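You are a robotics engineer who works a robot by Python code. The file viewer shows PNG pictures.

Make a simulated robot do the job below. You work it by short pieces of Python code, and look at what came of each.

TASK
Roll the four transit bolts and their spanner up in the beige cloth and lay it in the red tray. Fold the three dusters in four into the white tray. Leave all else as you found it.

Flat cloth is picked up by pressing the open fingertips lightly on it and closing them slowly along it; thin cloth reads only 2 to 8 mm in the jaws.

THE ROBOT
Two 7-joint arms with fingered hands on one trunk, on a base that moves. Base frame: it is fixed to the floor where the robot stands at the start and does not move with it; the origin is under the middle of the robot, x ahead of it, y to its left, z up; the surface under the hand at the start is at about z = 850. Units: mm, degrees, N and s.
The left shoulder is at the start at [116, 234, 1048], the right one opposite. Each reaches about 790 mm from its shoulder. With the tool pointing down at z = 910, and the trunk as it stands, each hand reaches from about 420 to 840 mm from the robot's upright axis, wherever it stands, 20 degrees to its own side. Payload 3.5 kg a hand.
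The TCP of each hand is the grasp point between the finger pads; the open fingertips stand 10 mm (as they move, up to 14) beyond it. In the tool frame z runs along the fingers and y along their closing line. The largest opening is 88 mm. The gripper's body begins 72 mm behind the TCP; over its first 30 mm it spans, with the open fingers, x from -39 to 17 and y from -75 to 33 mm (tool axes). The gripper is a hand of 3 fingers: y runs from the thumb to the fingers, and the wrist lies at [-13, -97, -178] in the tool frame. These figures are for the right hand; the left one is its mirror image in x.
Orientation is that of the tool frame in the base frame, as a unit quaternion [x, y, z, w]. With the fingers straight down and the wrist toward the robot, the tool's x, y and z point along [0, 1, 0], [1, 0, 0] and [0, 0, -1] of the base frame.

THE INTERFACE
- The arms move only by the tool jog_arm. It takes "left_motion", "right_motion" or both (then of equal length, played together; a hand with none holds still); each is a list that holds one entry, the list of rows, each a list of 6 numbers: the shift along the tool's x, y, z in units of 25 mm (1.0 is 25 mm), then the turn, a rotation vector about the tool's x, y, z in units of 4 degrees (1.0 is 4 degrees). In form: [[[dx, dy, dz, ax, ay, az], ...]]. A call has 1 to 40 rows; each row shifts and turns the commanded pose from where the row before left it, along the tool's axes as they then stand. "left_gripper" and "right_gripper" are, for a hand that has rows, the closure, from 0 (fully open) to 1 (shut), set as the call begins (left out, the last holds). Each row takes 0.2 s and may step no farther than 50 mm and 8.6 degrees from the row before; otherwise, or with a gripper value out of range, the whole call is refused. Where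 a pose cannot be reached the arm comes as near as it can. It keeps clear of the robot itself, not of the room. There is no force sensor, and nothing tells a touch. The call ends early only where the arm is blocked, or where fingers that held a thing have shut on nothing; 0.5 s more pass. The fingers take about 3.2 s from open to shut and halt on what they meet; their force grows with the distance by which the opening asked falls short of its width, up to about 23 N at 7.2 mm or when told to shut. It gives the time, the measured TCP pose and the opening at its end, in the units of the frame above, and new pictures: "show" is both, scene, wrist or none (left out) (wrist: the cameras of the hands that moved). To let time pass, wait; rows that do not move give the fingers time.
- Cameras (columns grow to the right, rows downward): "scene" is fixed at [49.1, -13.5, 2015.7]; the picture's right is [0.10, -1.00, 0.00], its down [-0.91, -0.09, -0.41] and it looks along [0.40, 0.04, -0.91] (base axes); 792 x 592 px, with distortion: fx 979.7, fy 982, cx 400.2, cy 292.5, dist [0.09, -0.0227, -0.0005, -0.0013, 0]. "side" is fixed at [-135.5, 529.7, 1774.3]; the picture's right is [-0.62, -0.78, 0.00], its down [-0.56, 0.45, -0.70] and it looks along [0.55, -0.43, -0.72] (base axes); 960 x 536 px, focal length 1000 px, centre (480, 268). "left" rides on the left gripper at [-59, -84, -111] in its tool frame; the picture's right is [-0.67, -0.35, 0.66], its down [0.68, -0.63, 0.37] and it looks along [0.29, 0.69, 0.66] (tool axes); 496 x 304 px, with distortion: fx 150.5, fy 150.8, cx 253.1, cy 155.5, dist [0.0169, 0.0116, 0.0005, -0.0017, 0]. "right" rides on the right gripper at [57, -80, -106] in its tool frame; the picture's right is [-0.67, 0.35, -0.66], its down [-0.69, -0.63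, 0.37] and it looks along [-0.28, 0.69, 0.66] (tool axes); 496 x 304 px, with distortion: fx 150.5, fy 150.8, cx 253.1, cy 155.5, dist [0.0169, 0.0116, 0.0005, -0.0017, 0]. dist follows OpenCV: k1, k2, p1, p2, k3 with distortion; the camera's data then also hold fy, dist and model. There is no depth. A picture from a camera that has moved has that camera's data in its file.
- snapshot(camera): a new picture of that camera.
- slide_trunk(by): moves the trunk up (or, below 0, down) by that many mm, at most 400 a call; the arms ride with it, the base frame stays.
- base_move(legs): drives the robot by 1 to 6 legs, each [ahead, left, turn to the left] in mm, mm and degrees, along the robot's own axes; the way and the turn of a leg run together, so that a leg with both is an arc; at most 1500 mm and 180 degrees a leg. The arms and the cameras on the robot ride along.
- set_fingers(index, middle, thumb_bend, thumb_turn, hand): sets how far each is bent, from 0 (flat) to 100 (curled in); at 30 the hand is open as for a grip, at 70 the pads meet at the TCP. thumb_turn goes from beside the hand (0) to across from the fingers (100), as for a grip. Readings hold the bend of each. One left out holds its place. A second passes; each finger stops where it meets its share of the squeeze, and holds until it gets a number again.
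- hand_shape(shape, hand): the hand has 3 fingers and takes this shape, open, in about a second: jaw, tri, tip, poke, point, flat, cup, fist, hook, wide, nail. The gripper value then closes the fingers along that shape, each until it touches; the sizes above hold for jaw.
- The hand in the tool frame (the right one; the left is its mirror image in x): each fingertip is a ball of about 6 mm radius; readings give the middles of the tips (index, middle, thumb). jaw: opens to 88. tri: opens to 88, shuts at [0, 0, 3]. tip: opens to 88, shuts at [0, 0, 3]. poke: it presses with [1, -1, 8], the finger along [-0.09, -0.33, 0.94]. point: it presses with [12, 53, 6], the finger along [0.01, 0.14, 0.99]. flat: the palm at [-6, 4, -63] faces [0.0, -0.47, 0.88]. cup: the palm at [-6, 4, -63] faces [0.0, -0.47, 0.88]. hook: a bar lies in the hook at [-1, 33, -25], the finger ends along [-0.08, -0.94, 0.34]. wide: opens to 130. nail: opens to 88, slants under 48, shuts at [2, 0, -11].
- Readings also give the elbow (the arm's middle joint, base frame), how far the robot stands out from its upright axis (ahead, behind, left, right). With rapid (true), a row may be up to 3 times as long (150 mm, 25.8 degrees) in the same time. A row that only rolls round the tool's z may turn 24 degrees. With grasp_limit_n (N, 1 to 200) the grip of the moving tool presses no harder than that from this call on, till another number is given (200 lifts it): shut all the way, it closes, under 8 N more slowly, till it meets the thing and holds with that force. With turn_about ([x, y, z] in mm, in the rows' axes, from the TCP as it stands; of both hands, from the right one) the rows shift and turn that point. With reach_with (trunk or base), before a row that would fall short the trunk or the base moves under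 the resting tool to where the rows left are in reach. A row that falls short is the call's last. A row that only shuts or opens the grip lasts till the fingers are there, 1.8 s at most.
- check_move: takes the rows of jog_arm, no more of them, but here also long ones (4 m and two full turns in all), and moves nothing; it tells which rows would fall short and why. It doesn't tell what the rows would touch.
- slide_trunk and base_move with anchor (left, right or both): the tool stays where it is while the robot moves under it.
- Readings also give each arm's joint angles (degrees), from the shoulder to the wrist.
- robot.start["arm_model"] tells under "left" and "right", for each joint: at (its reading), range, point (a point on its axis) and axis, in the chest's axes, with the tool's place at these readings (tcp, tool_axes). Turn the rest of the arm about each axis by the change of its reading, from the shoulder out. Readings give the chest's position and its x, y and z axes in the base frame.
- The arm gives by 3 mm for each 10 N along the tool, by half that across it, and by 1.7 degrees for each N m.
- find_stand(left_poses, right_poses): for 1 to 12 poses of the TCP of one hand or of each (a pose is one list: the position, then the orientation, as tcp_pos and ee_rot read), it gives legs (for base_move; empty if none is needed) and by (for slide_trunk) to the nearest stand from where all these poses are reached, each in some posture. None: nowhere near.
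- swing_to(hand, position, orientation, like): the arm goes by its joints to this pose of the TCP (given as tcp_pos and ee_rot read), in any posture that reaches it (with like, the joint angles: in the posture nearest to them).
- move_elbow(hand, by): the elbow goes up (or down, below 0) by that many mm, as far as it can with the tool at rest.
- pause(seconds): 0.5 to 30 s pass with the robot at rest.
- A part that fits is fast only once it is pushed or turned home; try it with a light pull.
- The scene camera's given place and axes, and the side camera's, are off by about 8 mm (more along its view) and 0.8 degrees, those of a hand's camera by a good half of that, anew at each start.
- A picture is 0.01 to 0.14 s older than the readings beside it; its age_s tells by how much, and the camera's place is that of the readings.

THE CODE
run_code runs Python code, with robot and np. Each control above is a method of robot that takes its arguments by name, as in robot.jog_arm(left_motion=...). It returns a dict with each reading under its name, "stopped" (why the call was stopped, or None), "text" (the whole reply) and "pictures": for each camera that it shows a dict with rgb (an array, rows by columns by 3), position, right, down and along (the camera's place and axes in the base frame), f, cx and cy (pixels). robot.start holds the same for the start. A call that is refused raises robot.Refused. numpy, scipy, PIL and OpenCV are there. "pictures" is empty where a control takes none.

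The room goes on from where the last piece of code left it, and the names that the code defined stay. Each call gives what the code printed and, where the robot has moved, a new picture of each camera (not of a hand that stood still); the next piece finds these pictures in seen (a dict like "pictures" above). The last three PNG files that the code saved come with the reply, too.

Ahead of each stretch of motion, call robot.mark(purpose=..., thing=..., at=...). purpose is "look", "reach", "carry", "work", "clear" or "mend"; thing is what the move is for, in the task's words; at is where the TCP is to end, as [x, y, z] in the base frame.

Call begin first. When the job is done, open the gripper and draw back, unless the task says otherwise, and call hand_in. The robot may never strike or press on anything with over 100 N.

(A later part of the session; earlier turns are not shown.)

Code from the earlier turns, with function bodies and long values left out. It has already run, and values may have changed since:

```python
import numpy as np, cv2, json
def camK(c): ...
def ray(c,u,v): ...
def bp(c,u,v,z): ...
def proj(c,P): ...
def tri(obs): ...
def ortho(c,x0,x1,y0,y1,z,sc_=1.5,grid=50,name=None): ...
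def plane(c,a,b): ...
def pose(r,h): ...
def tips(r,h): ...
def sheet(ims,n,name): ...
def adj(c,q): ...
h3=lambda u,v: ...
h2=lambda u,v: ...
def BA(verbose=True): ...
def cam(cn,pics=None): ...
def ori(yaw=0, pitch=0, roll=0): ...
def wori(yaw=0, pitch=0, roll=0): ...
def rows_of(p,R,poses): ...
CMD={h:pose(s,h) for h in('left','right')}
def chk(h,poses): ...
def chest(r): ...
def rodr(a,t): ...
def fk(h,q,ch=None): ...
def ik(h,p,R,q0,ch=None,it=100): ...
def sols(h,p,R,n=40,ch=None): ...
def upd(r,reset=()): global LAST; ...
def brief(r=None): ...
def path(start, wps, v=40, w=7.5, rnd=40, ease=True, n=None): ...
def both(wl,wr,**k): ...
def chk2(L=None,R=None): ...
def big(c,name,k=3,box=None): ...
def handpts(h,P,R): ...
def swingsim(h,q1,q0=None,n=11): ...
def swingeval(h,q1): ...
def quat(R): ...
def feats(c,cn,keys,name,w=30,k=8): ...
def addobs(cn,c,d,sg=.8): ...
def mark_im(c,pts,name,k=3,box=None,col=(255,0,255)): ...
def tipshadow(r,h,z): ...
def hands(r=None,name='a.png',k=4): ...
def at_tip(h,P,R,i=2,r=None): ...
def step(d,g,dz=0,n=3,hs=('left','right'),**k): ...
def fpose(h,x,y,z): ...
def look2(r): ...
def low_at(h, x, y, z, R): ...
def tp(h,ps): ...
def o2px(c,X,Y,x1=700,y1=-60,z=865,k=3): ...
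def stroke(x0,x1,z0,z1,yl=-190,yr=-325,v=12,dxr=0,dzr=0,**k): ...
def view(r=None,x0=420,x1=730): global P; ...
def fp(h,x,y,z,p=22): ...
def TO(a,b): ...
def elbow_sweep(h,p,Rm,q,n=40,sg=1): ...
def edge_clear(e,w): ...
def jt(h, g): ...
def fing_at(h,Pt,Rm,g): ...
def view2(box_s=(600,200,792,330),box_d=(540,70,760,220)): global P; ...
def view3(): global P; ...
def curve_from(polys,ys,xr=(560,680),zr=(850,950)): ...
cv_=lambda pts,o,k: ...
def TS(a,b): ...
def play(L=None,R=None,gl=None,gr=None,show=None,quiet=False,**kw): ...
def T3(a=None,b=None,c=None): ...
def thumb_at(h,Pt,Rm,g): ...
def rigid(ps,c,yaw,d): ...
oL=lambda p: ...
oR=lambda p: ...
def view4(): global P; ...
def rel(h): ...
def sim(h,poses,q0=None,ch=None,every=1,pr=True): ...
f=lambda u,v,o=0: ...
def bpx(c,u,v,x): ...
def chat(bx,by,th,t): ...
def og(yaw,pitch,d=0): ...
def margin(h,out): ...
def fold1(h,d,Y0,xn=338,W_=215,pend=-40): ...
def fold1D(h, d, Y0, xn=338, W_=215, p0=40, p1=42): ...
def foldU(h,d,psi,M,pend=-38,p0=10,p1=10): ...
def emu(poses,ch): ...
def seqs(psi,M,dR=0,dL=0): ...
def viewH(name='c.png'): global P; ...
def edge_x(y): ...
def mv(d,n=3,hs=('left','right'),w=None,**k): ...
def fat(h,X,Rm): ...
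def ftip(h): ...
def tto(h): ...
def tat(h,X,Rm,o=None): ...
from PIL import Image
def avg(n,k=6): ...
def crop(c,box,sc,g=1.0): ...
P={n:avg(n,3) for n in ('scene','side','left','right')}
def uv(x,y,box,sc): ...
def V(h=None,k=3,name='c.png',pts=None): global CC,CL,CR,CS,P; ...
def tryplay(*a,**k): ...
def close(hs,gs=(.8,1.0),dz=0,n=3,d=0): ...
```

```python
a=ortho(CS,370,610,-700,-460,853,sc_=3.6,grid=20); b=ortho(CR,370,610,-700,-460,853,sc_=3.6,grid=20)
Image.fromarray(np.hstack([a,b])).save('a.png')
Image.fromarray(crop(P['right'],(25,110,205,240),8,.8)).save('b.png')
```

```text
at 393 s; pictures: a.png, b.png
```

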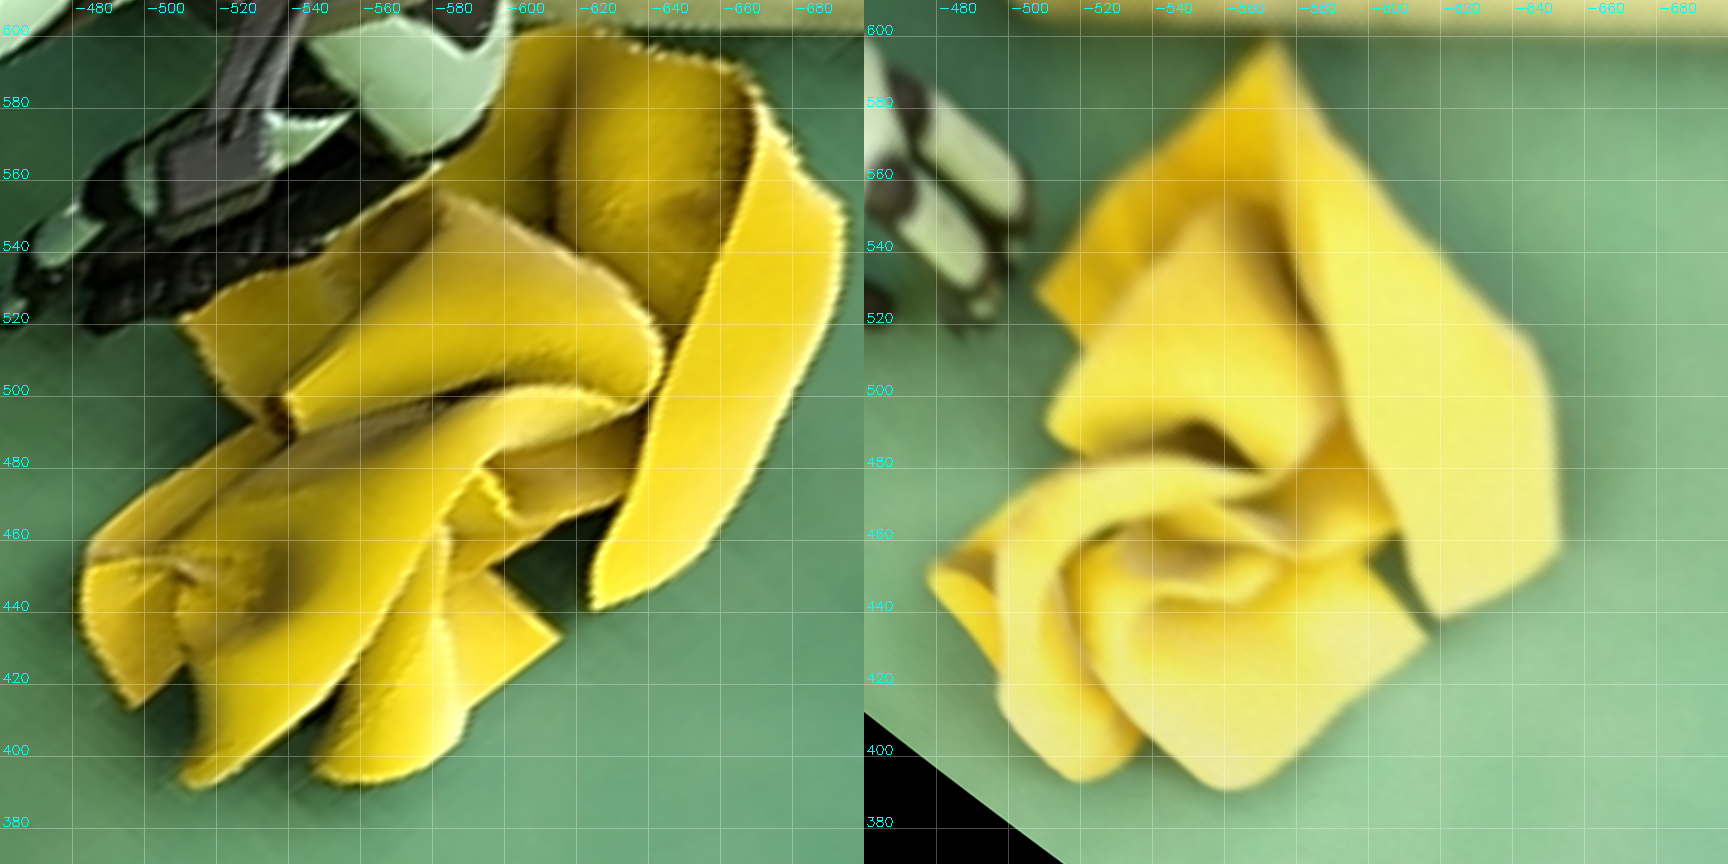

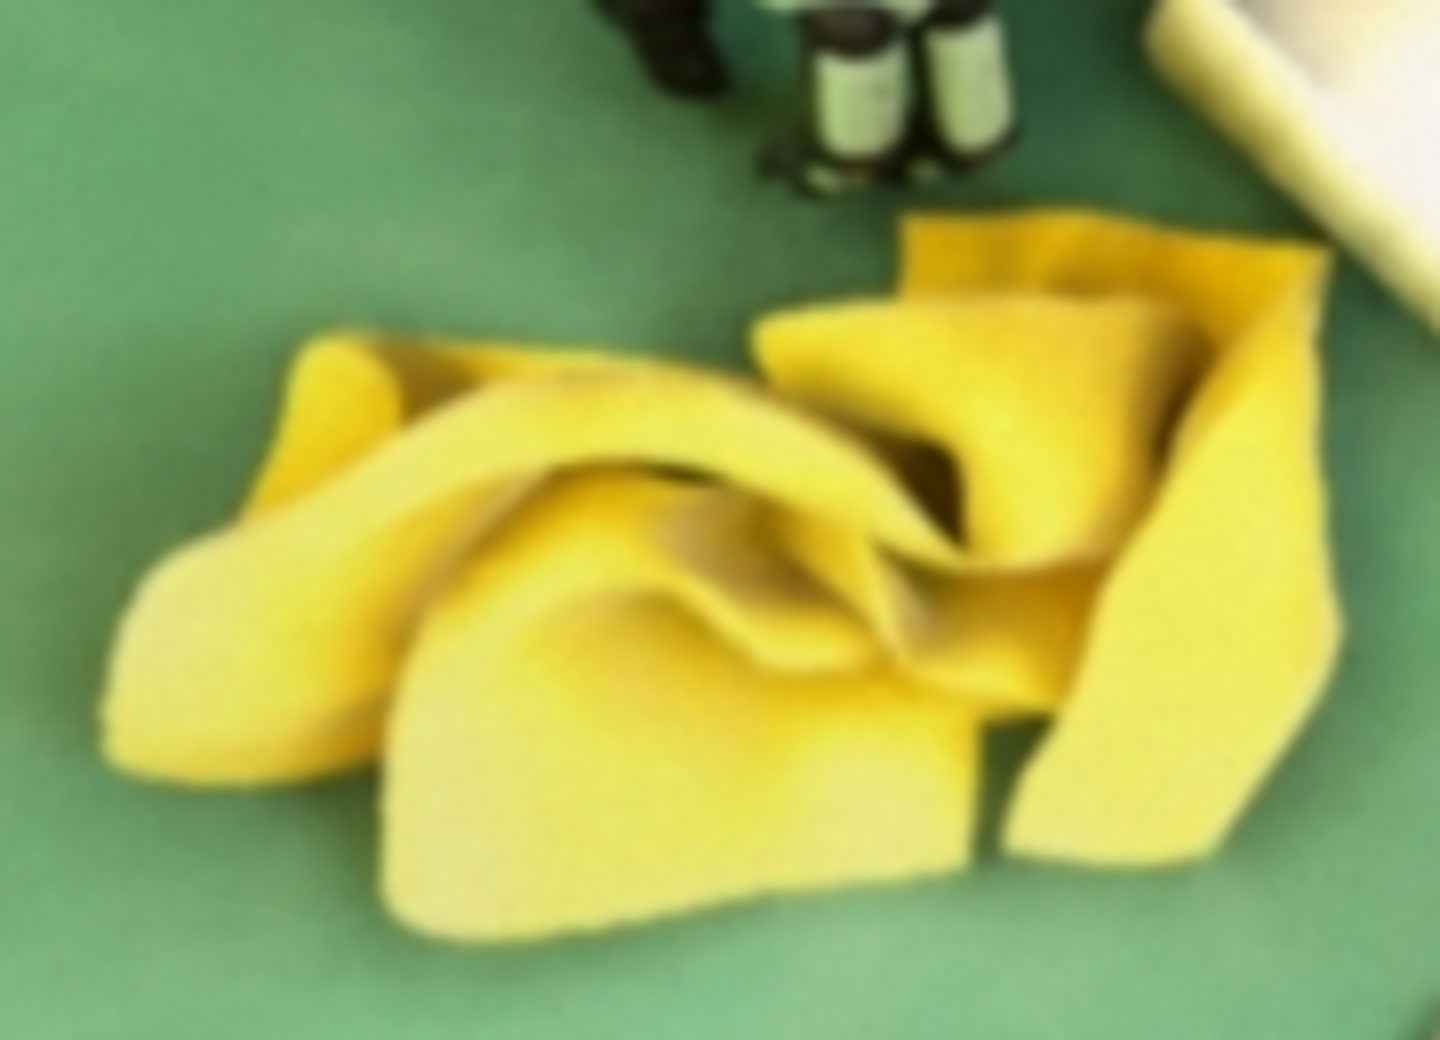

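```python
Rp=ori(85,1.5)
pA=thumb_at('right',(523,-537,857),Rp,.6); print(pA[0])
R=path(CMD['right'],[((505,-590,985),ori(50,1)),(pA[0]+[0,4,60],Rp),(pA[0]+[0,4,22],Rp)],v=30)
L=path(CMD['left'],[(CMD['left'][0]+[0,25,45],CMD['left'][1]),((470,-150,980),ori(-45,15))],v=35,n=len(R)-2)
print(len(R)); print(chk2(L,R)[:900]); o=sim('right',R,every=4); o=sim('left',L,every=5)
```

```text
[ 525.1 -513.6  860.1]
14
every row is in reach
  r [ 473 -654 1045] e 0.000 [100 104 -56 121 120 -89  68] el [ 166 -853 1145] wr [ 377 -674 1222]
  r [ 494 -613 1006] e 0.000 [ 93  99 -57 116 124 -72  30] el [ 194 -850 1130] wr [ 419 -679 1183]
  r [ 513 -559  960] e 0.000 [ 88  85 -56 106 135 -72  -3] el [ 255 -830 1094] wr [ 480 -655 1135]
  r [ 525 -510  893] e 0.000 [ 83  71 -57  97 138 -77 -23] el [ 308 -794 1045] wr [ 529 -612 1068]
  r [ 525 -510  882] e 0.001 [ 82  70 -57  97 137 -76 -24] el [ 308 -795 1040] wr [ 529 -612 1057]
  l [ 523 -463  874] e 0.000 [ 93  22 -55  74 112 -79  -3] el [ 399 -113  995] wr [ 536 -360 1048]
  l [ 500 -317  936] e 0.000 [ 85  54 -48 110 106 -73  22] el [ 358   52 1020] wr [ 468 -201 1100]
  l [ 472 -161  977] e 0.000 [ 66  90 -31 129 106 -57  31] el [ 215  174 1075] wr [ 386  -52 1125]
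  l [ 470 -150  980] e 0.000 [ 64  93 -30 130 107 -54  30] el [ 201  178 1084] wr [ 380  -42 1127]
at 393 s; pictures: scene, side
```

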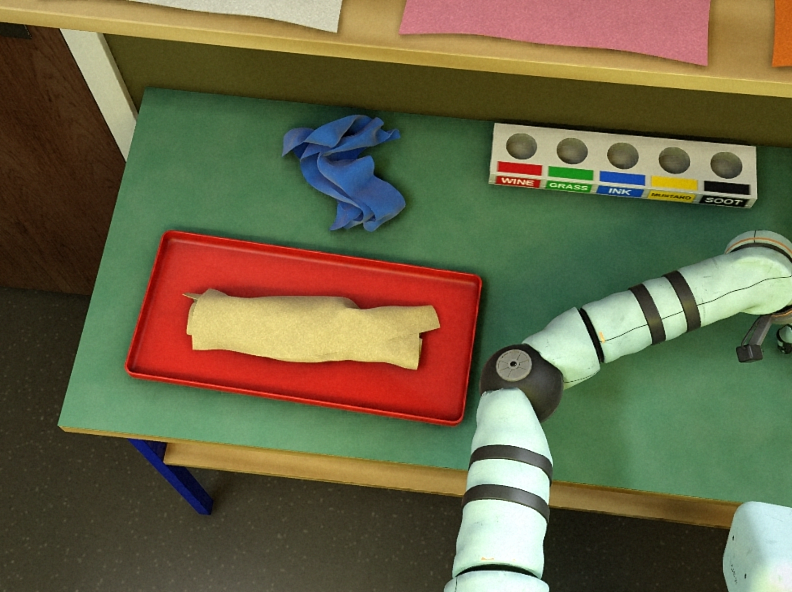

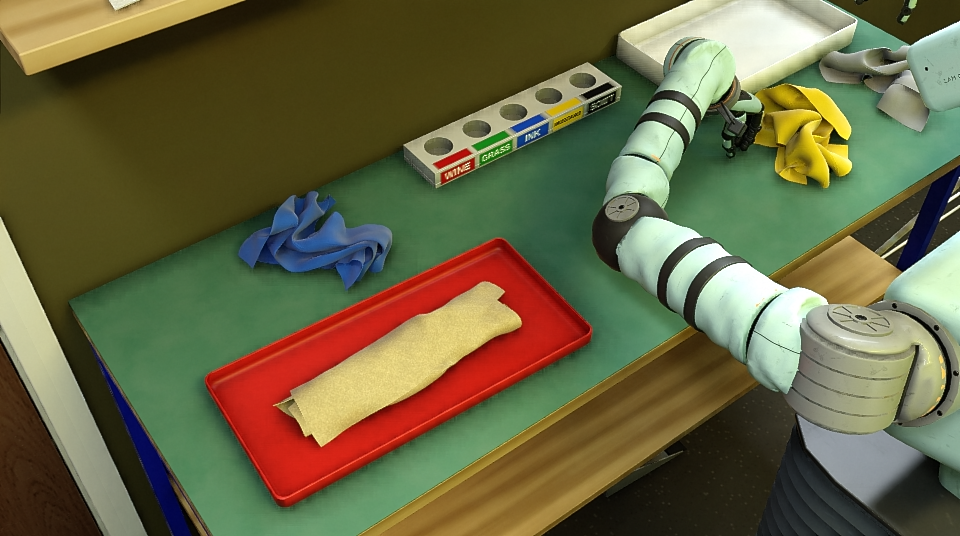

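```python
robot.mark(purpose='reach',thing='yellow duster',at=[525,-513,860])
r=play(L,R,gl=.5,gr=.6)
V('right',name='a.png',pts=[t*[1,1,0]+[0,0,852] for t in tips(r,'right')]); Image.fromarray(crop(P['side'],(705,55,875,200),6)).save('b.png')
print(tips(r,'right').round(1))
```

```text
t 396.9 stopped None base [-15.2, -335.0, -0.1] chest [43.4, -336.5, 1043.2]
  left [ 472.1 -150.9  977.7] err [ 2.1 -0.9 -2.3] 0.3 w 44.5 q [65, 93, -30, 130, 106, -55, 32] el [204.0, 180.0, 1083.0]
  right [ 527.6 -510.3  879.2] err [ 2.5 -0.7 -2.9] 0.4 w 34.1 q [81, 71, -56, 98, 137, -76, -23] el [306.0, -794.0, 1040.0]
[[ 525.3 -487.3  877. ]
 [ 538.5 -487.3  875.6]
 [ 525.8 -534.4  875.4]]
at 397 s; pictures: scene, right, left, side, a.png, b.png
```

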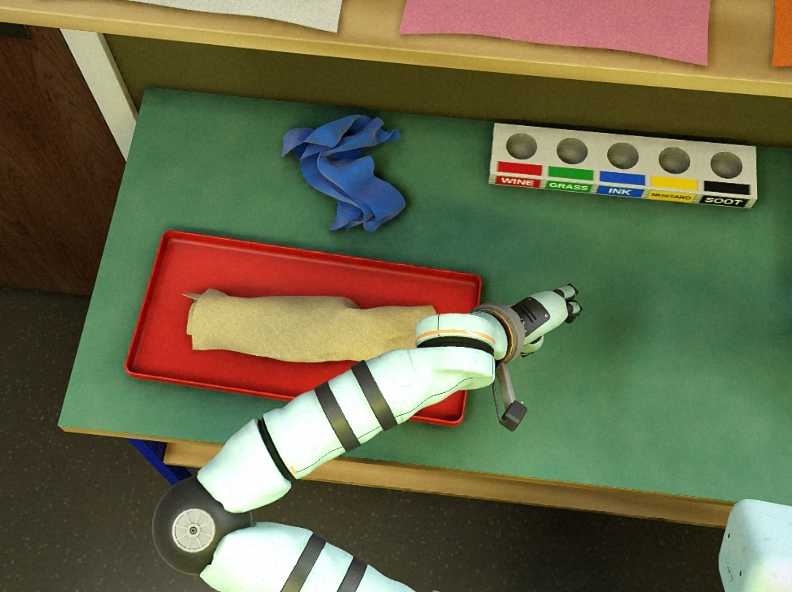

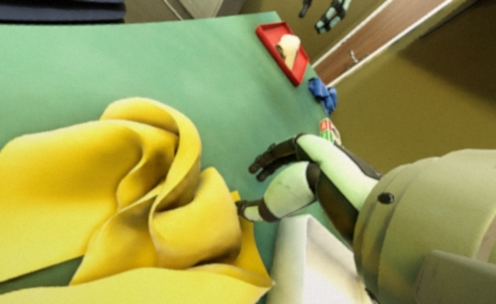

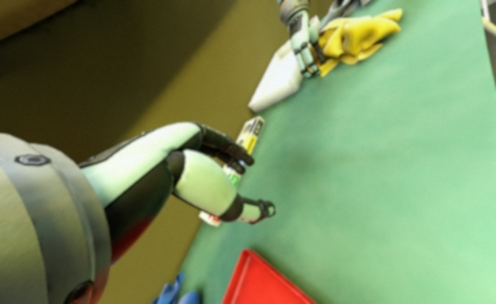

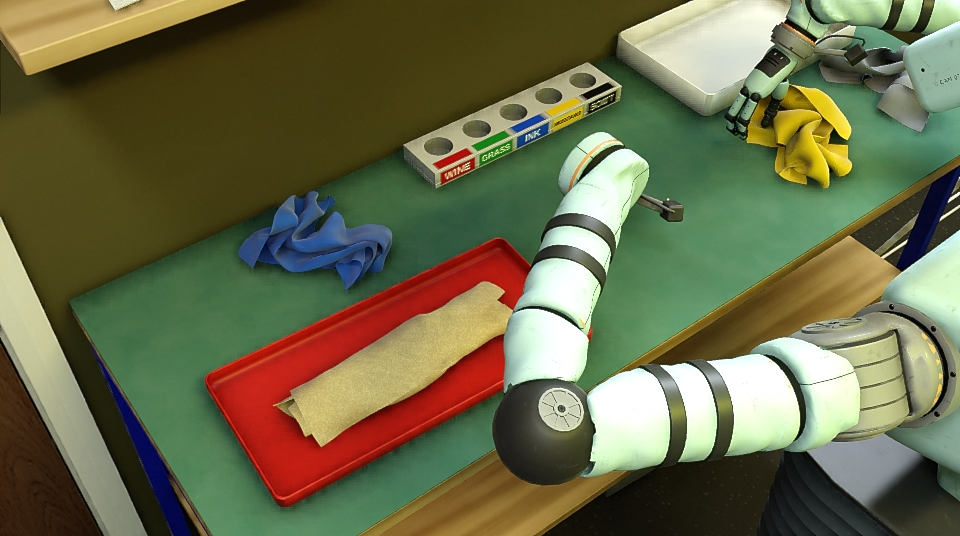

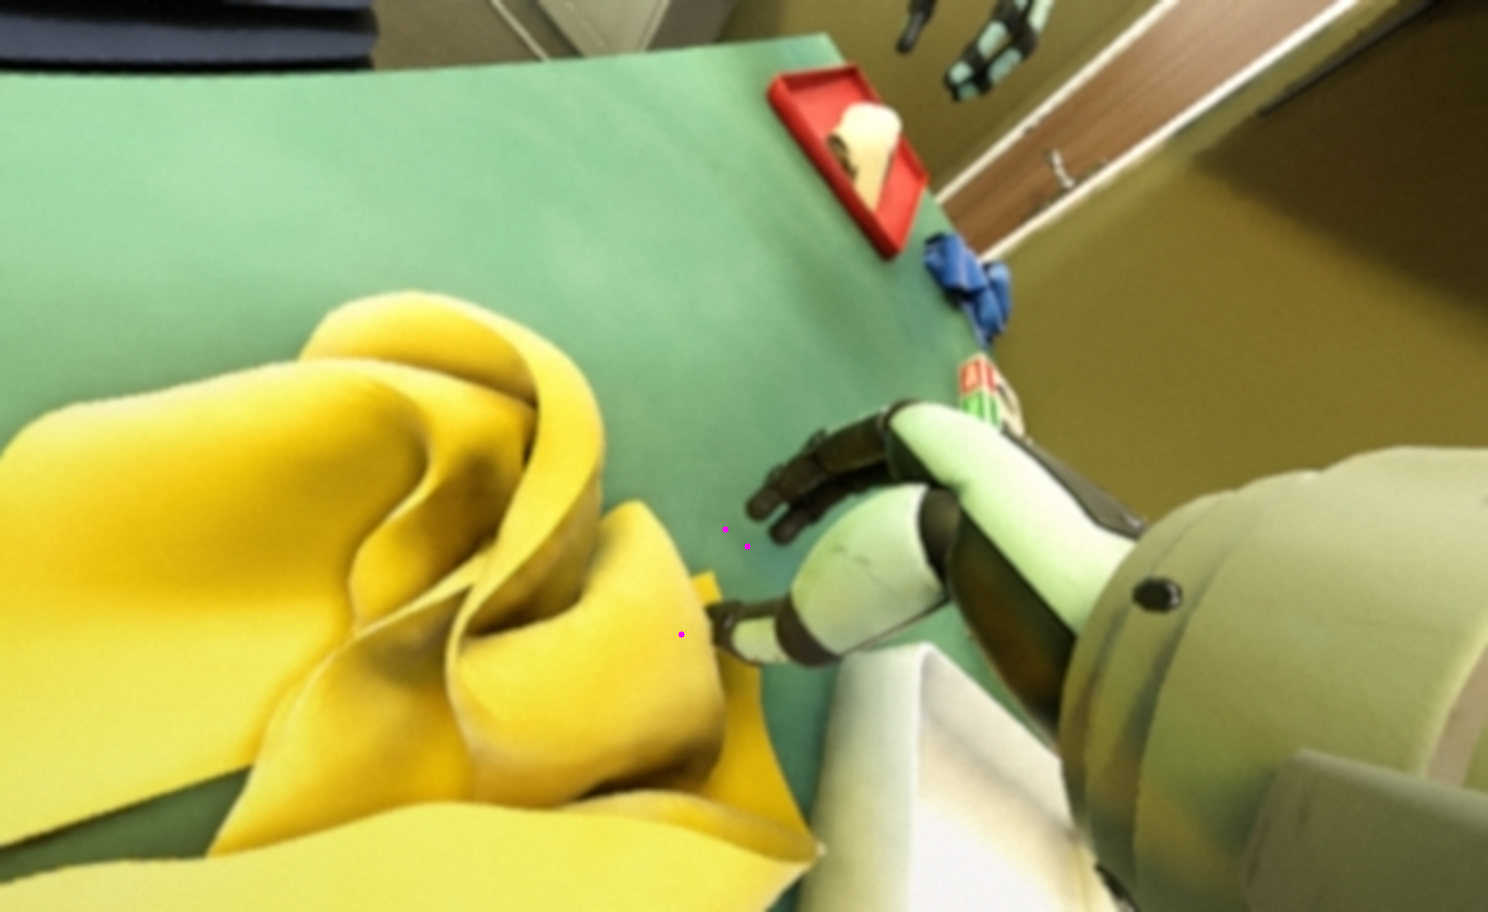

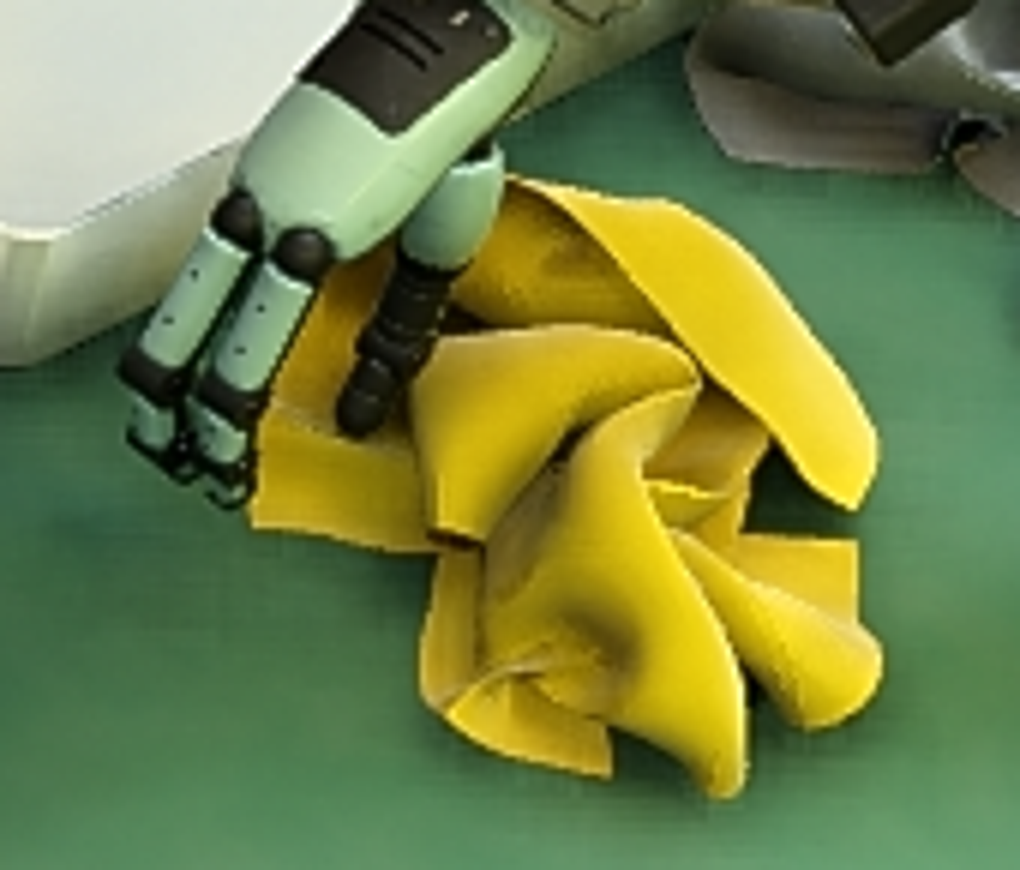

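```python
r=mv([0,-4,-22.5],n=4,hs=('right',),w=[.45,.8,.95,1],quiet=True)
r=close(('right',),gs=(.82,),d=-9.5,n=4)
V('right',name='a.png'); Image.fromarray(crop(P['side'],(705,75,835,175),8)).save('b.png'); Image.fromarray(crop(P['left'],(270,10,410,110),8)).save('c.png')
```

```text
right [[524.8, -491.2, 858.5], [538.0, -491.2, 857.1], [525.3, -538.3, 857.1]] [55.0, 54.0, 55.0, 100.0]
0.82 right w 15.1 [[521.6, -517.9, 857.6], [536.6, -516.0, 856.7], [524.9, -538.7, 857.7]]
at 399 s; pictures: scene, right, side, a.png, b.png, c.png
```

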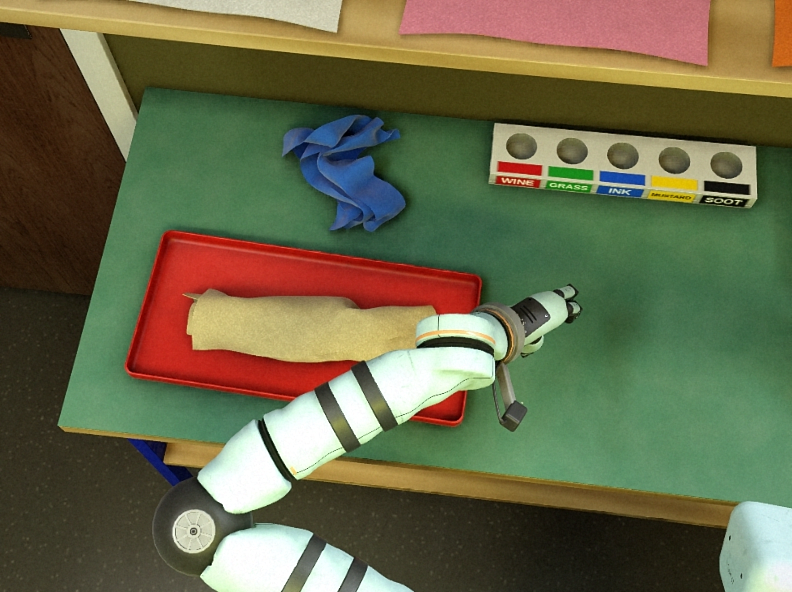

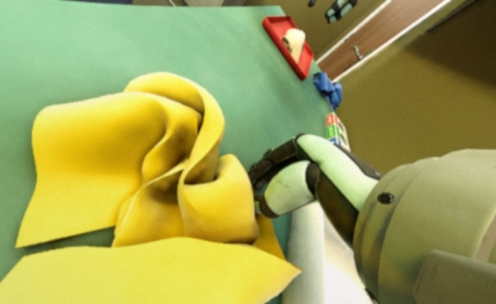

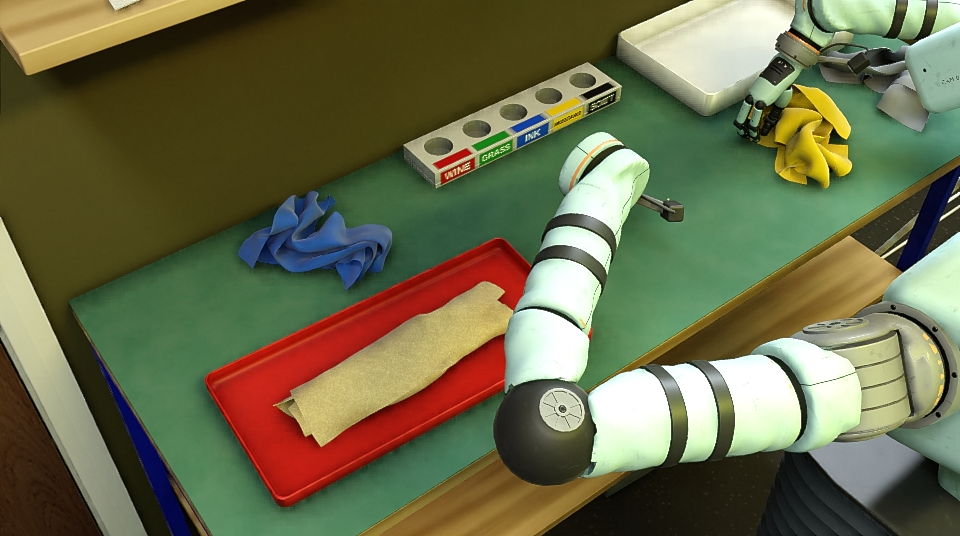

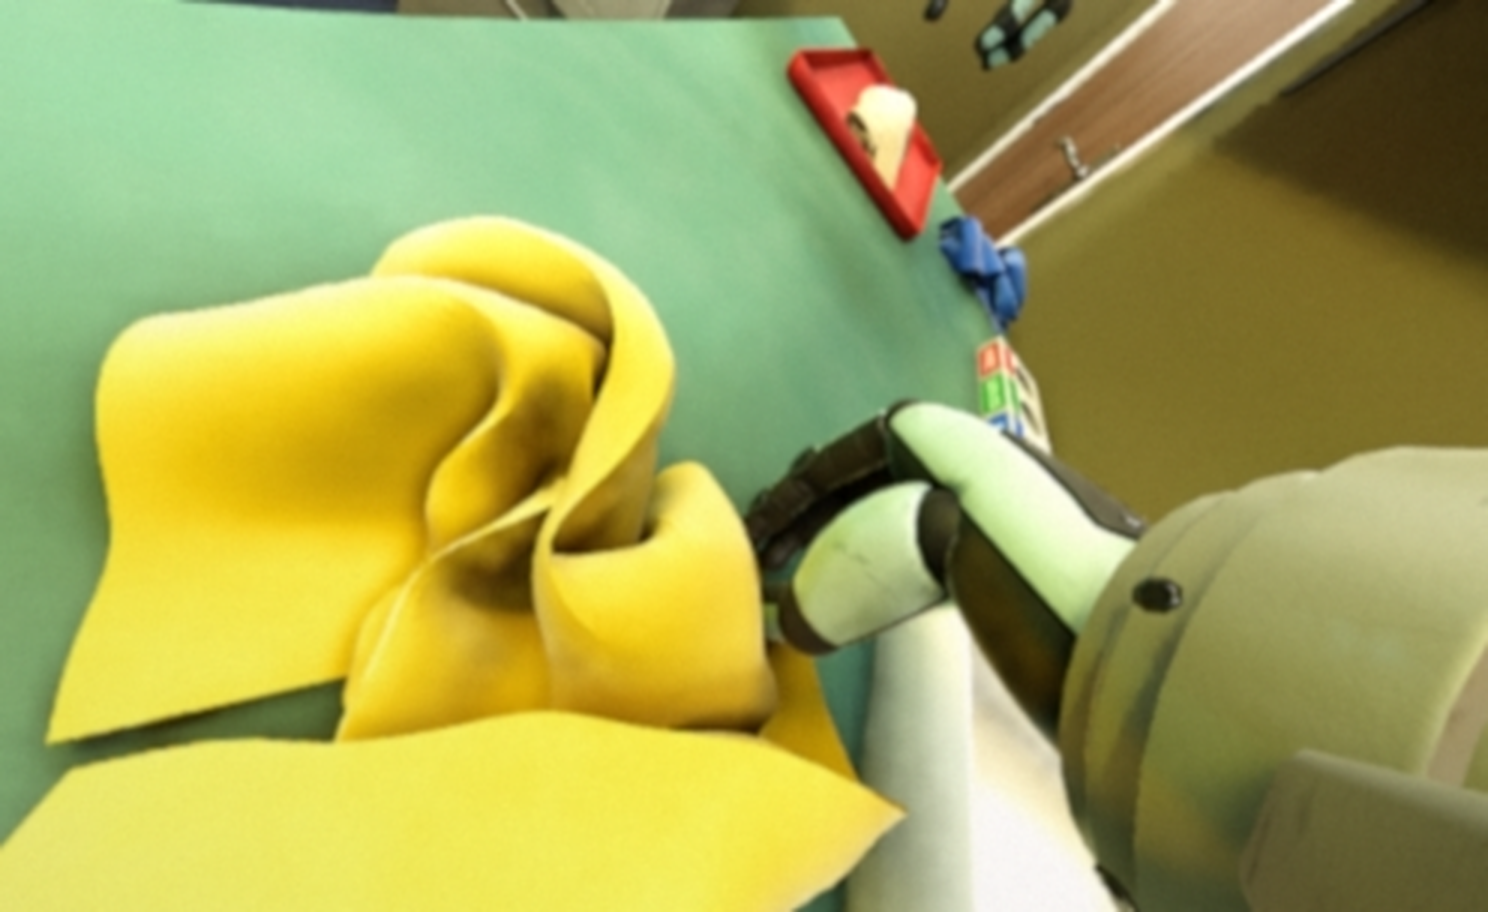

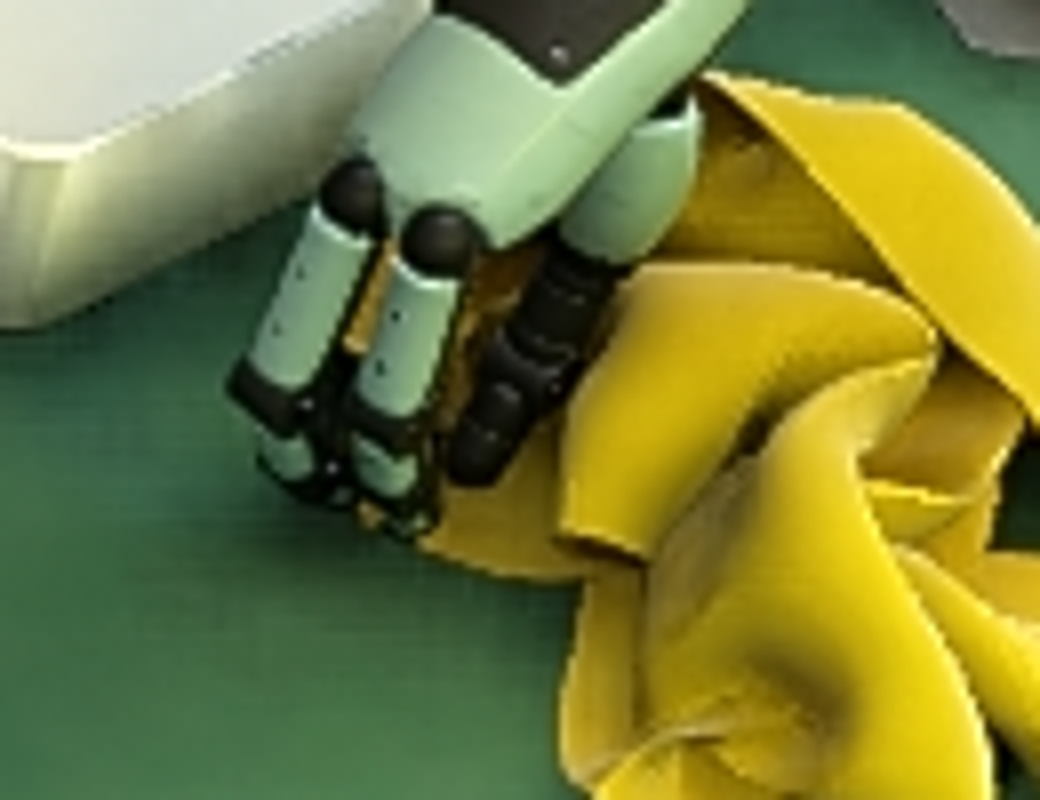

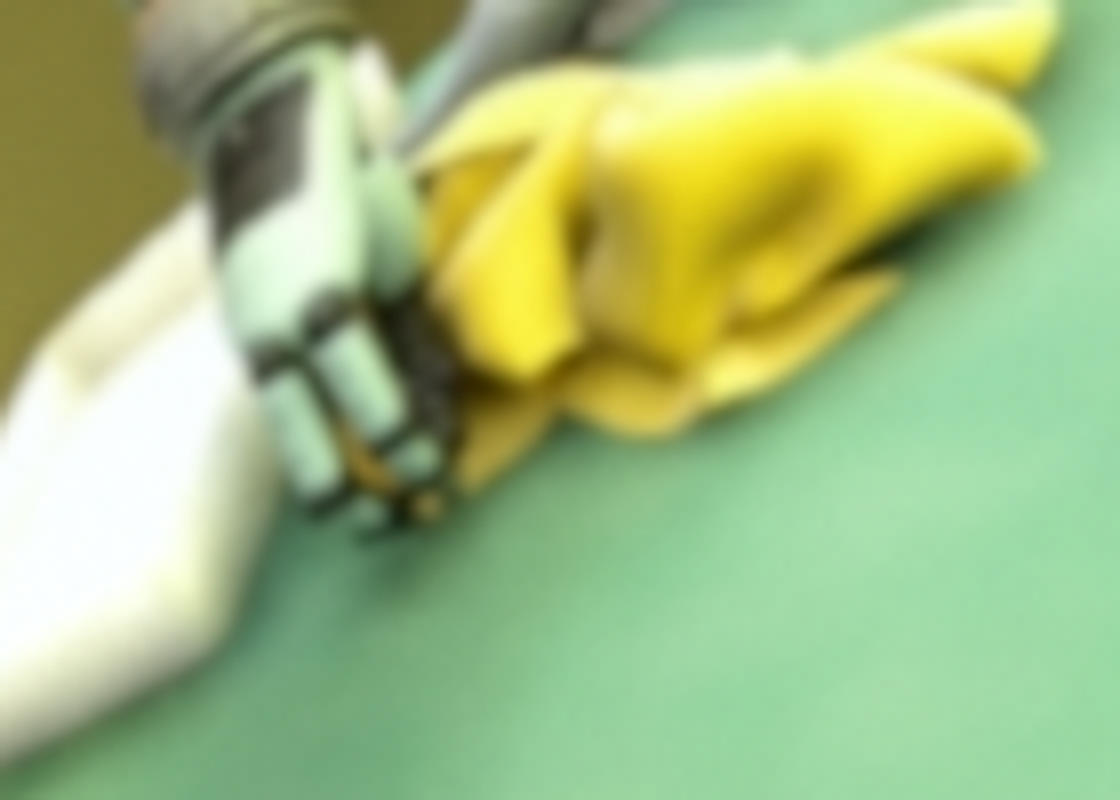

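```python
r=close(('right',),gs=(1.0,),d=-3,n=5)
r=tryplay(None,[(CMD['right'][0]+np.array([0,8,22])*u,CMD['right'][1]) for u in (.2,.55,1)],quiet=True); print(r['right_gripper_width'],r['right_fingertips'])
V('right',name='a.png'); Image.fromarray(crop(P['side'],(705,65,835,175),8)).save('b.png')
```

```text
1.0 right w 0.0 [[521.1, -523.8, 858.0], [535.6, -523.3, 856.7], [527.5, -527.8, 857.9]]
STOPPED stopped in row 3 (right hand): the held thing left the tool; the commanded pose is now the measured one time_s: 401.8
left_tcp_pos: [471.8, -150.5, 978.0]
left_ee_rot: [0.916, 0.381, 0.048, 0.12]
left_gripper_width: 44.5
left_shape: jaw
left_bend: [50.0, 50.0, 51.0, 100.0]
left_fingertips: [[-5.2, 28.2, 4.7], [10.0, 28.4, 2.7], [0.2, -29.0, 3.3]]
left_joint angles: [64.9, 93.2, -30.2, 130.4, 106.4, -54.8, 32.1]
left_elbow: [204.0, 180.0, 1084.0]
right_tcp_pos: [526.4, -520.1, 874.8]
right_ee_rot: [0.044, 0.999, 0.012, 0.0]
right_gripper_width: 0.0
right_shape: jaw
right_bend: [72.0, 71.0, 70.0, 100.0]
right_fingertips: [[6.0, -1.1, 2.6], [-9.1, 0.7, 2.7], [-0.3, 2.3, 1.5]]
right_joint angles: [7
t 401.8 stopped stopped in row 3 (right hand): the held thing left the tool; the commanded pose is now the measured one base [-15.1, -335.1, -0.1] chest [43.1, -336.1, 1043.2]
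  left [ 471.8 -150.5  978. ] err [ 1.8 -0.5 -2. ] 0.3 w 44.5 q [65, 93, -30, 130, 106, -55, 32] el [204.0, 180.0, 1084.0]
  right [ 526.4 -520.1  874.8] err [ 2.4 -2.1 -6.5] 0.1 w 0.0 q [79, 72, -55, 98, 137, -77, -25] el [300.0, -799.0, 1037.0]
0.0 [[6.0, -1.1, 2.6], [-9.1, 0.7, 2.7], [-0.3, 2.3, 1.5]]
at 403 s; pictures: scene, right, side, a.png, b.png
```

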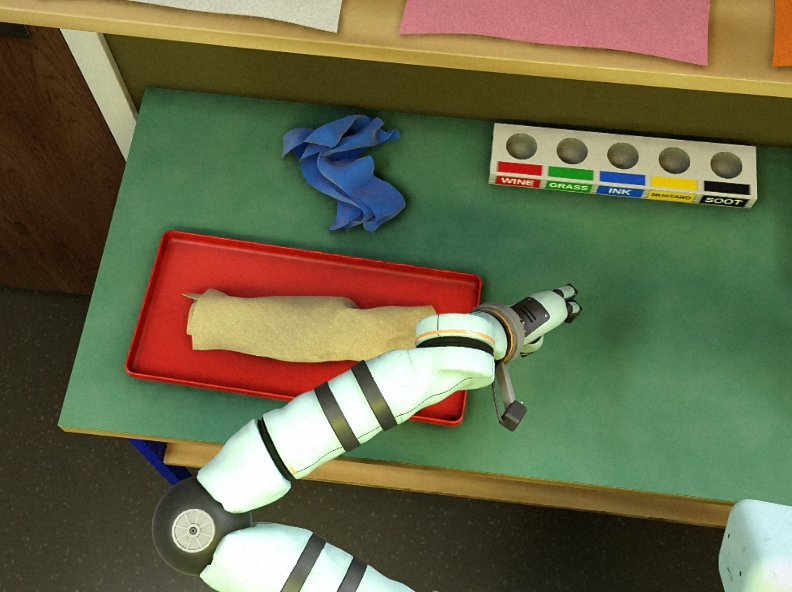

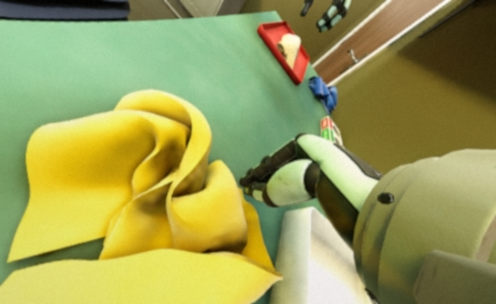

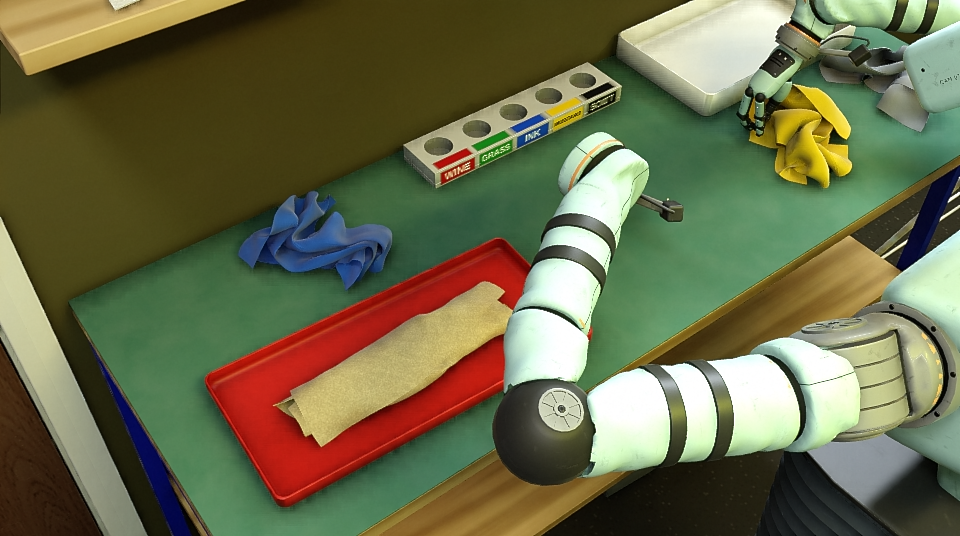

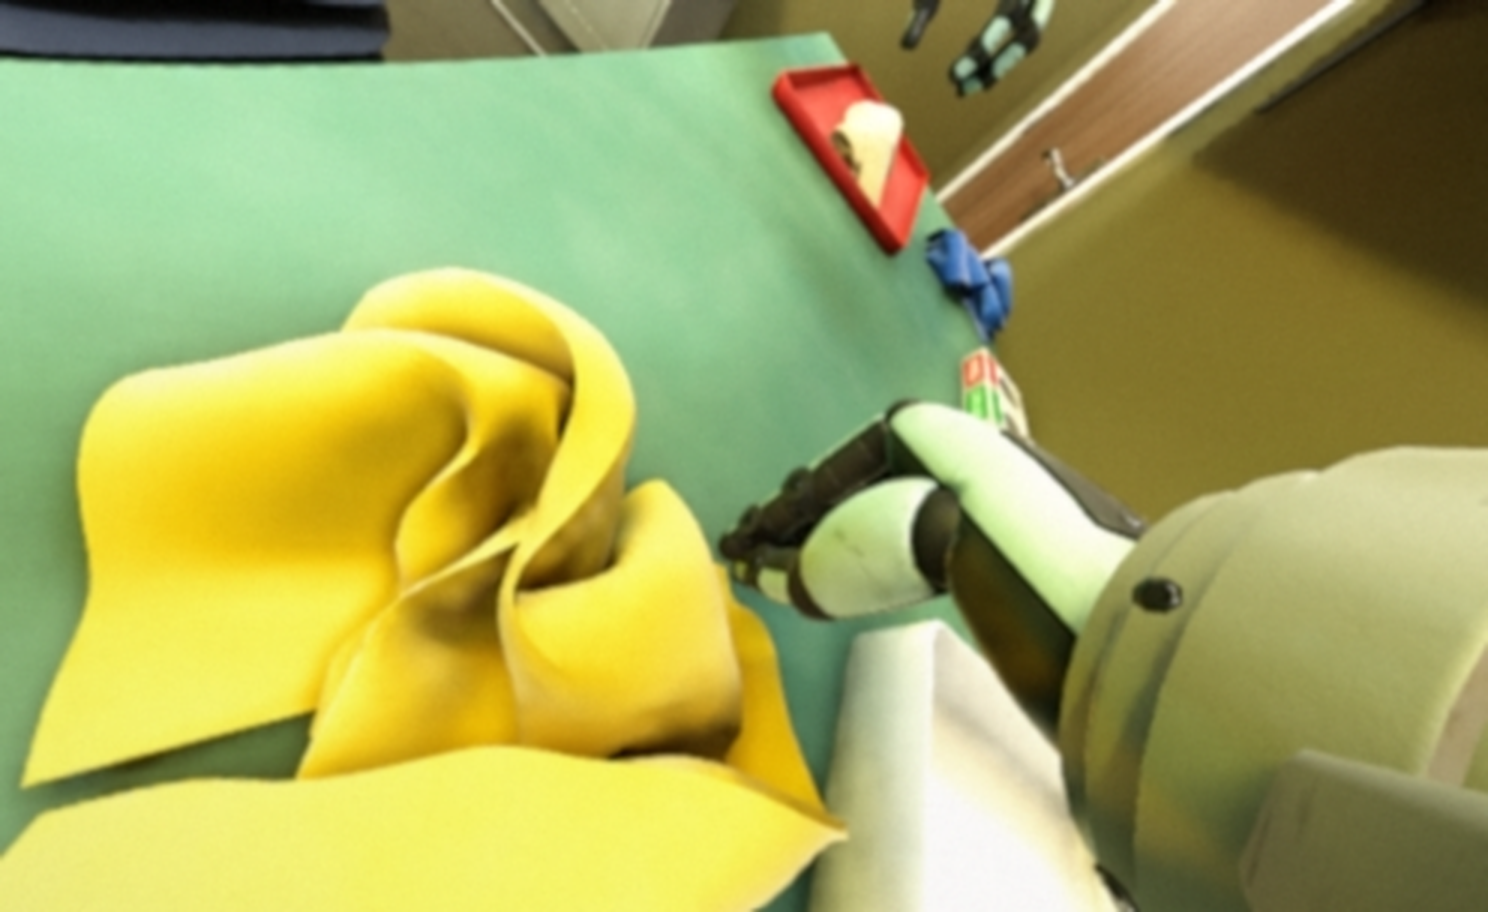

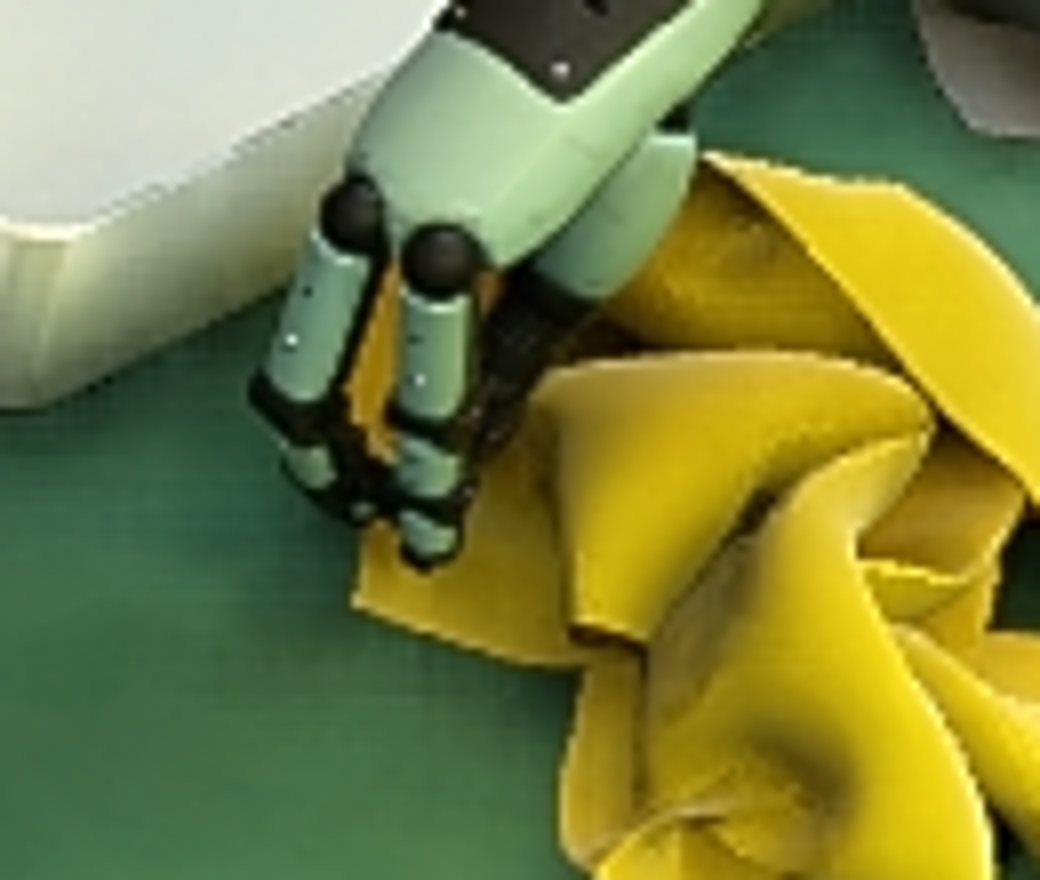

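```python
Rp=ori(88,-22)
pB=fing_at('right',(463,-596,860),Rp,.6); print(pB[0], pB[0]+Rp@jt('right',.6)[2])
robot.mark(purpose='mend',thing='yellow duster, arched corner',at=pB[0].round().tolist())
R=path(CMD['right'],[((522,-522,930),CMD['right'][1]),(pB[0]+[0,0,65],Rp),(pB[0]+[0,0,28],Rp)],v=25,rnd=30)
print(len(R),chk2(None,R)[:500])
r=play(None,R,gr=.6)
V('right',name='a.png',pts=[t-[0,0,26] for t in tips(r,'right')]); Image.fromarray(crop(P['side'],(745,65,885,195),7)).save('b.png')
print(tips(r,'right').round(1))
```

```text
[ 460.3 -616.4  872.2] [ 459.5 -639.2  878.7]
10 every row is in reach
t 405.7 stopped None base [-15.2, -335.0, -0.1] chest [43.1, -336.5, 1043.2]
  left [ 472.  -150.9  977.8] err [ 2.  -0.9 -2.2] 0.3 w 44.5 q [65, 93, -30, 130, 106, -55, 32] el [204.0, 180.0, 1083.0]
  right [ 460.4 -617.   899.8] err [ 0.1 -0.6 -0.4] 0.3 w 35.9 q [86, 86, -60, 112, 139, -97, -13] el [253.0, -830.0, 1090.0]
[[ 456.3 -595.8  888. ]
 [ 471.1 -597.5  887.7]
 [ 460.3 -641.3  907.2]]
at 406 s; pictures: scene, right, side, a.png, b.png
```

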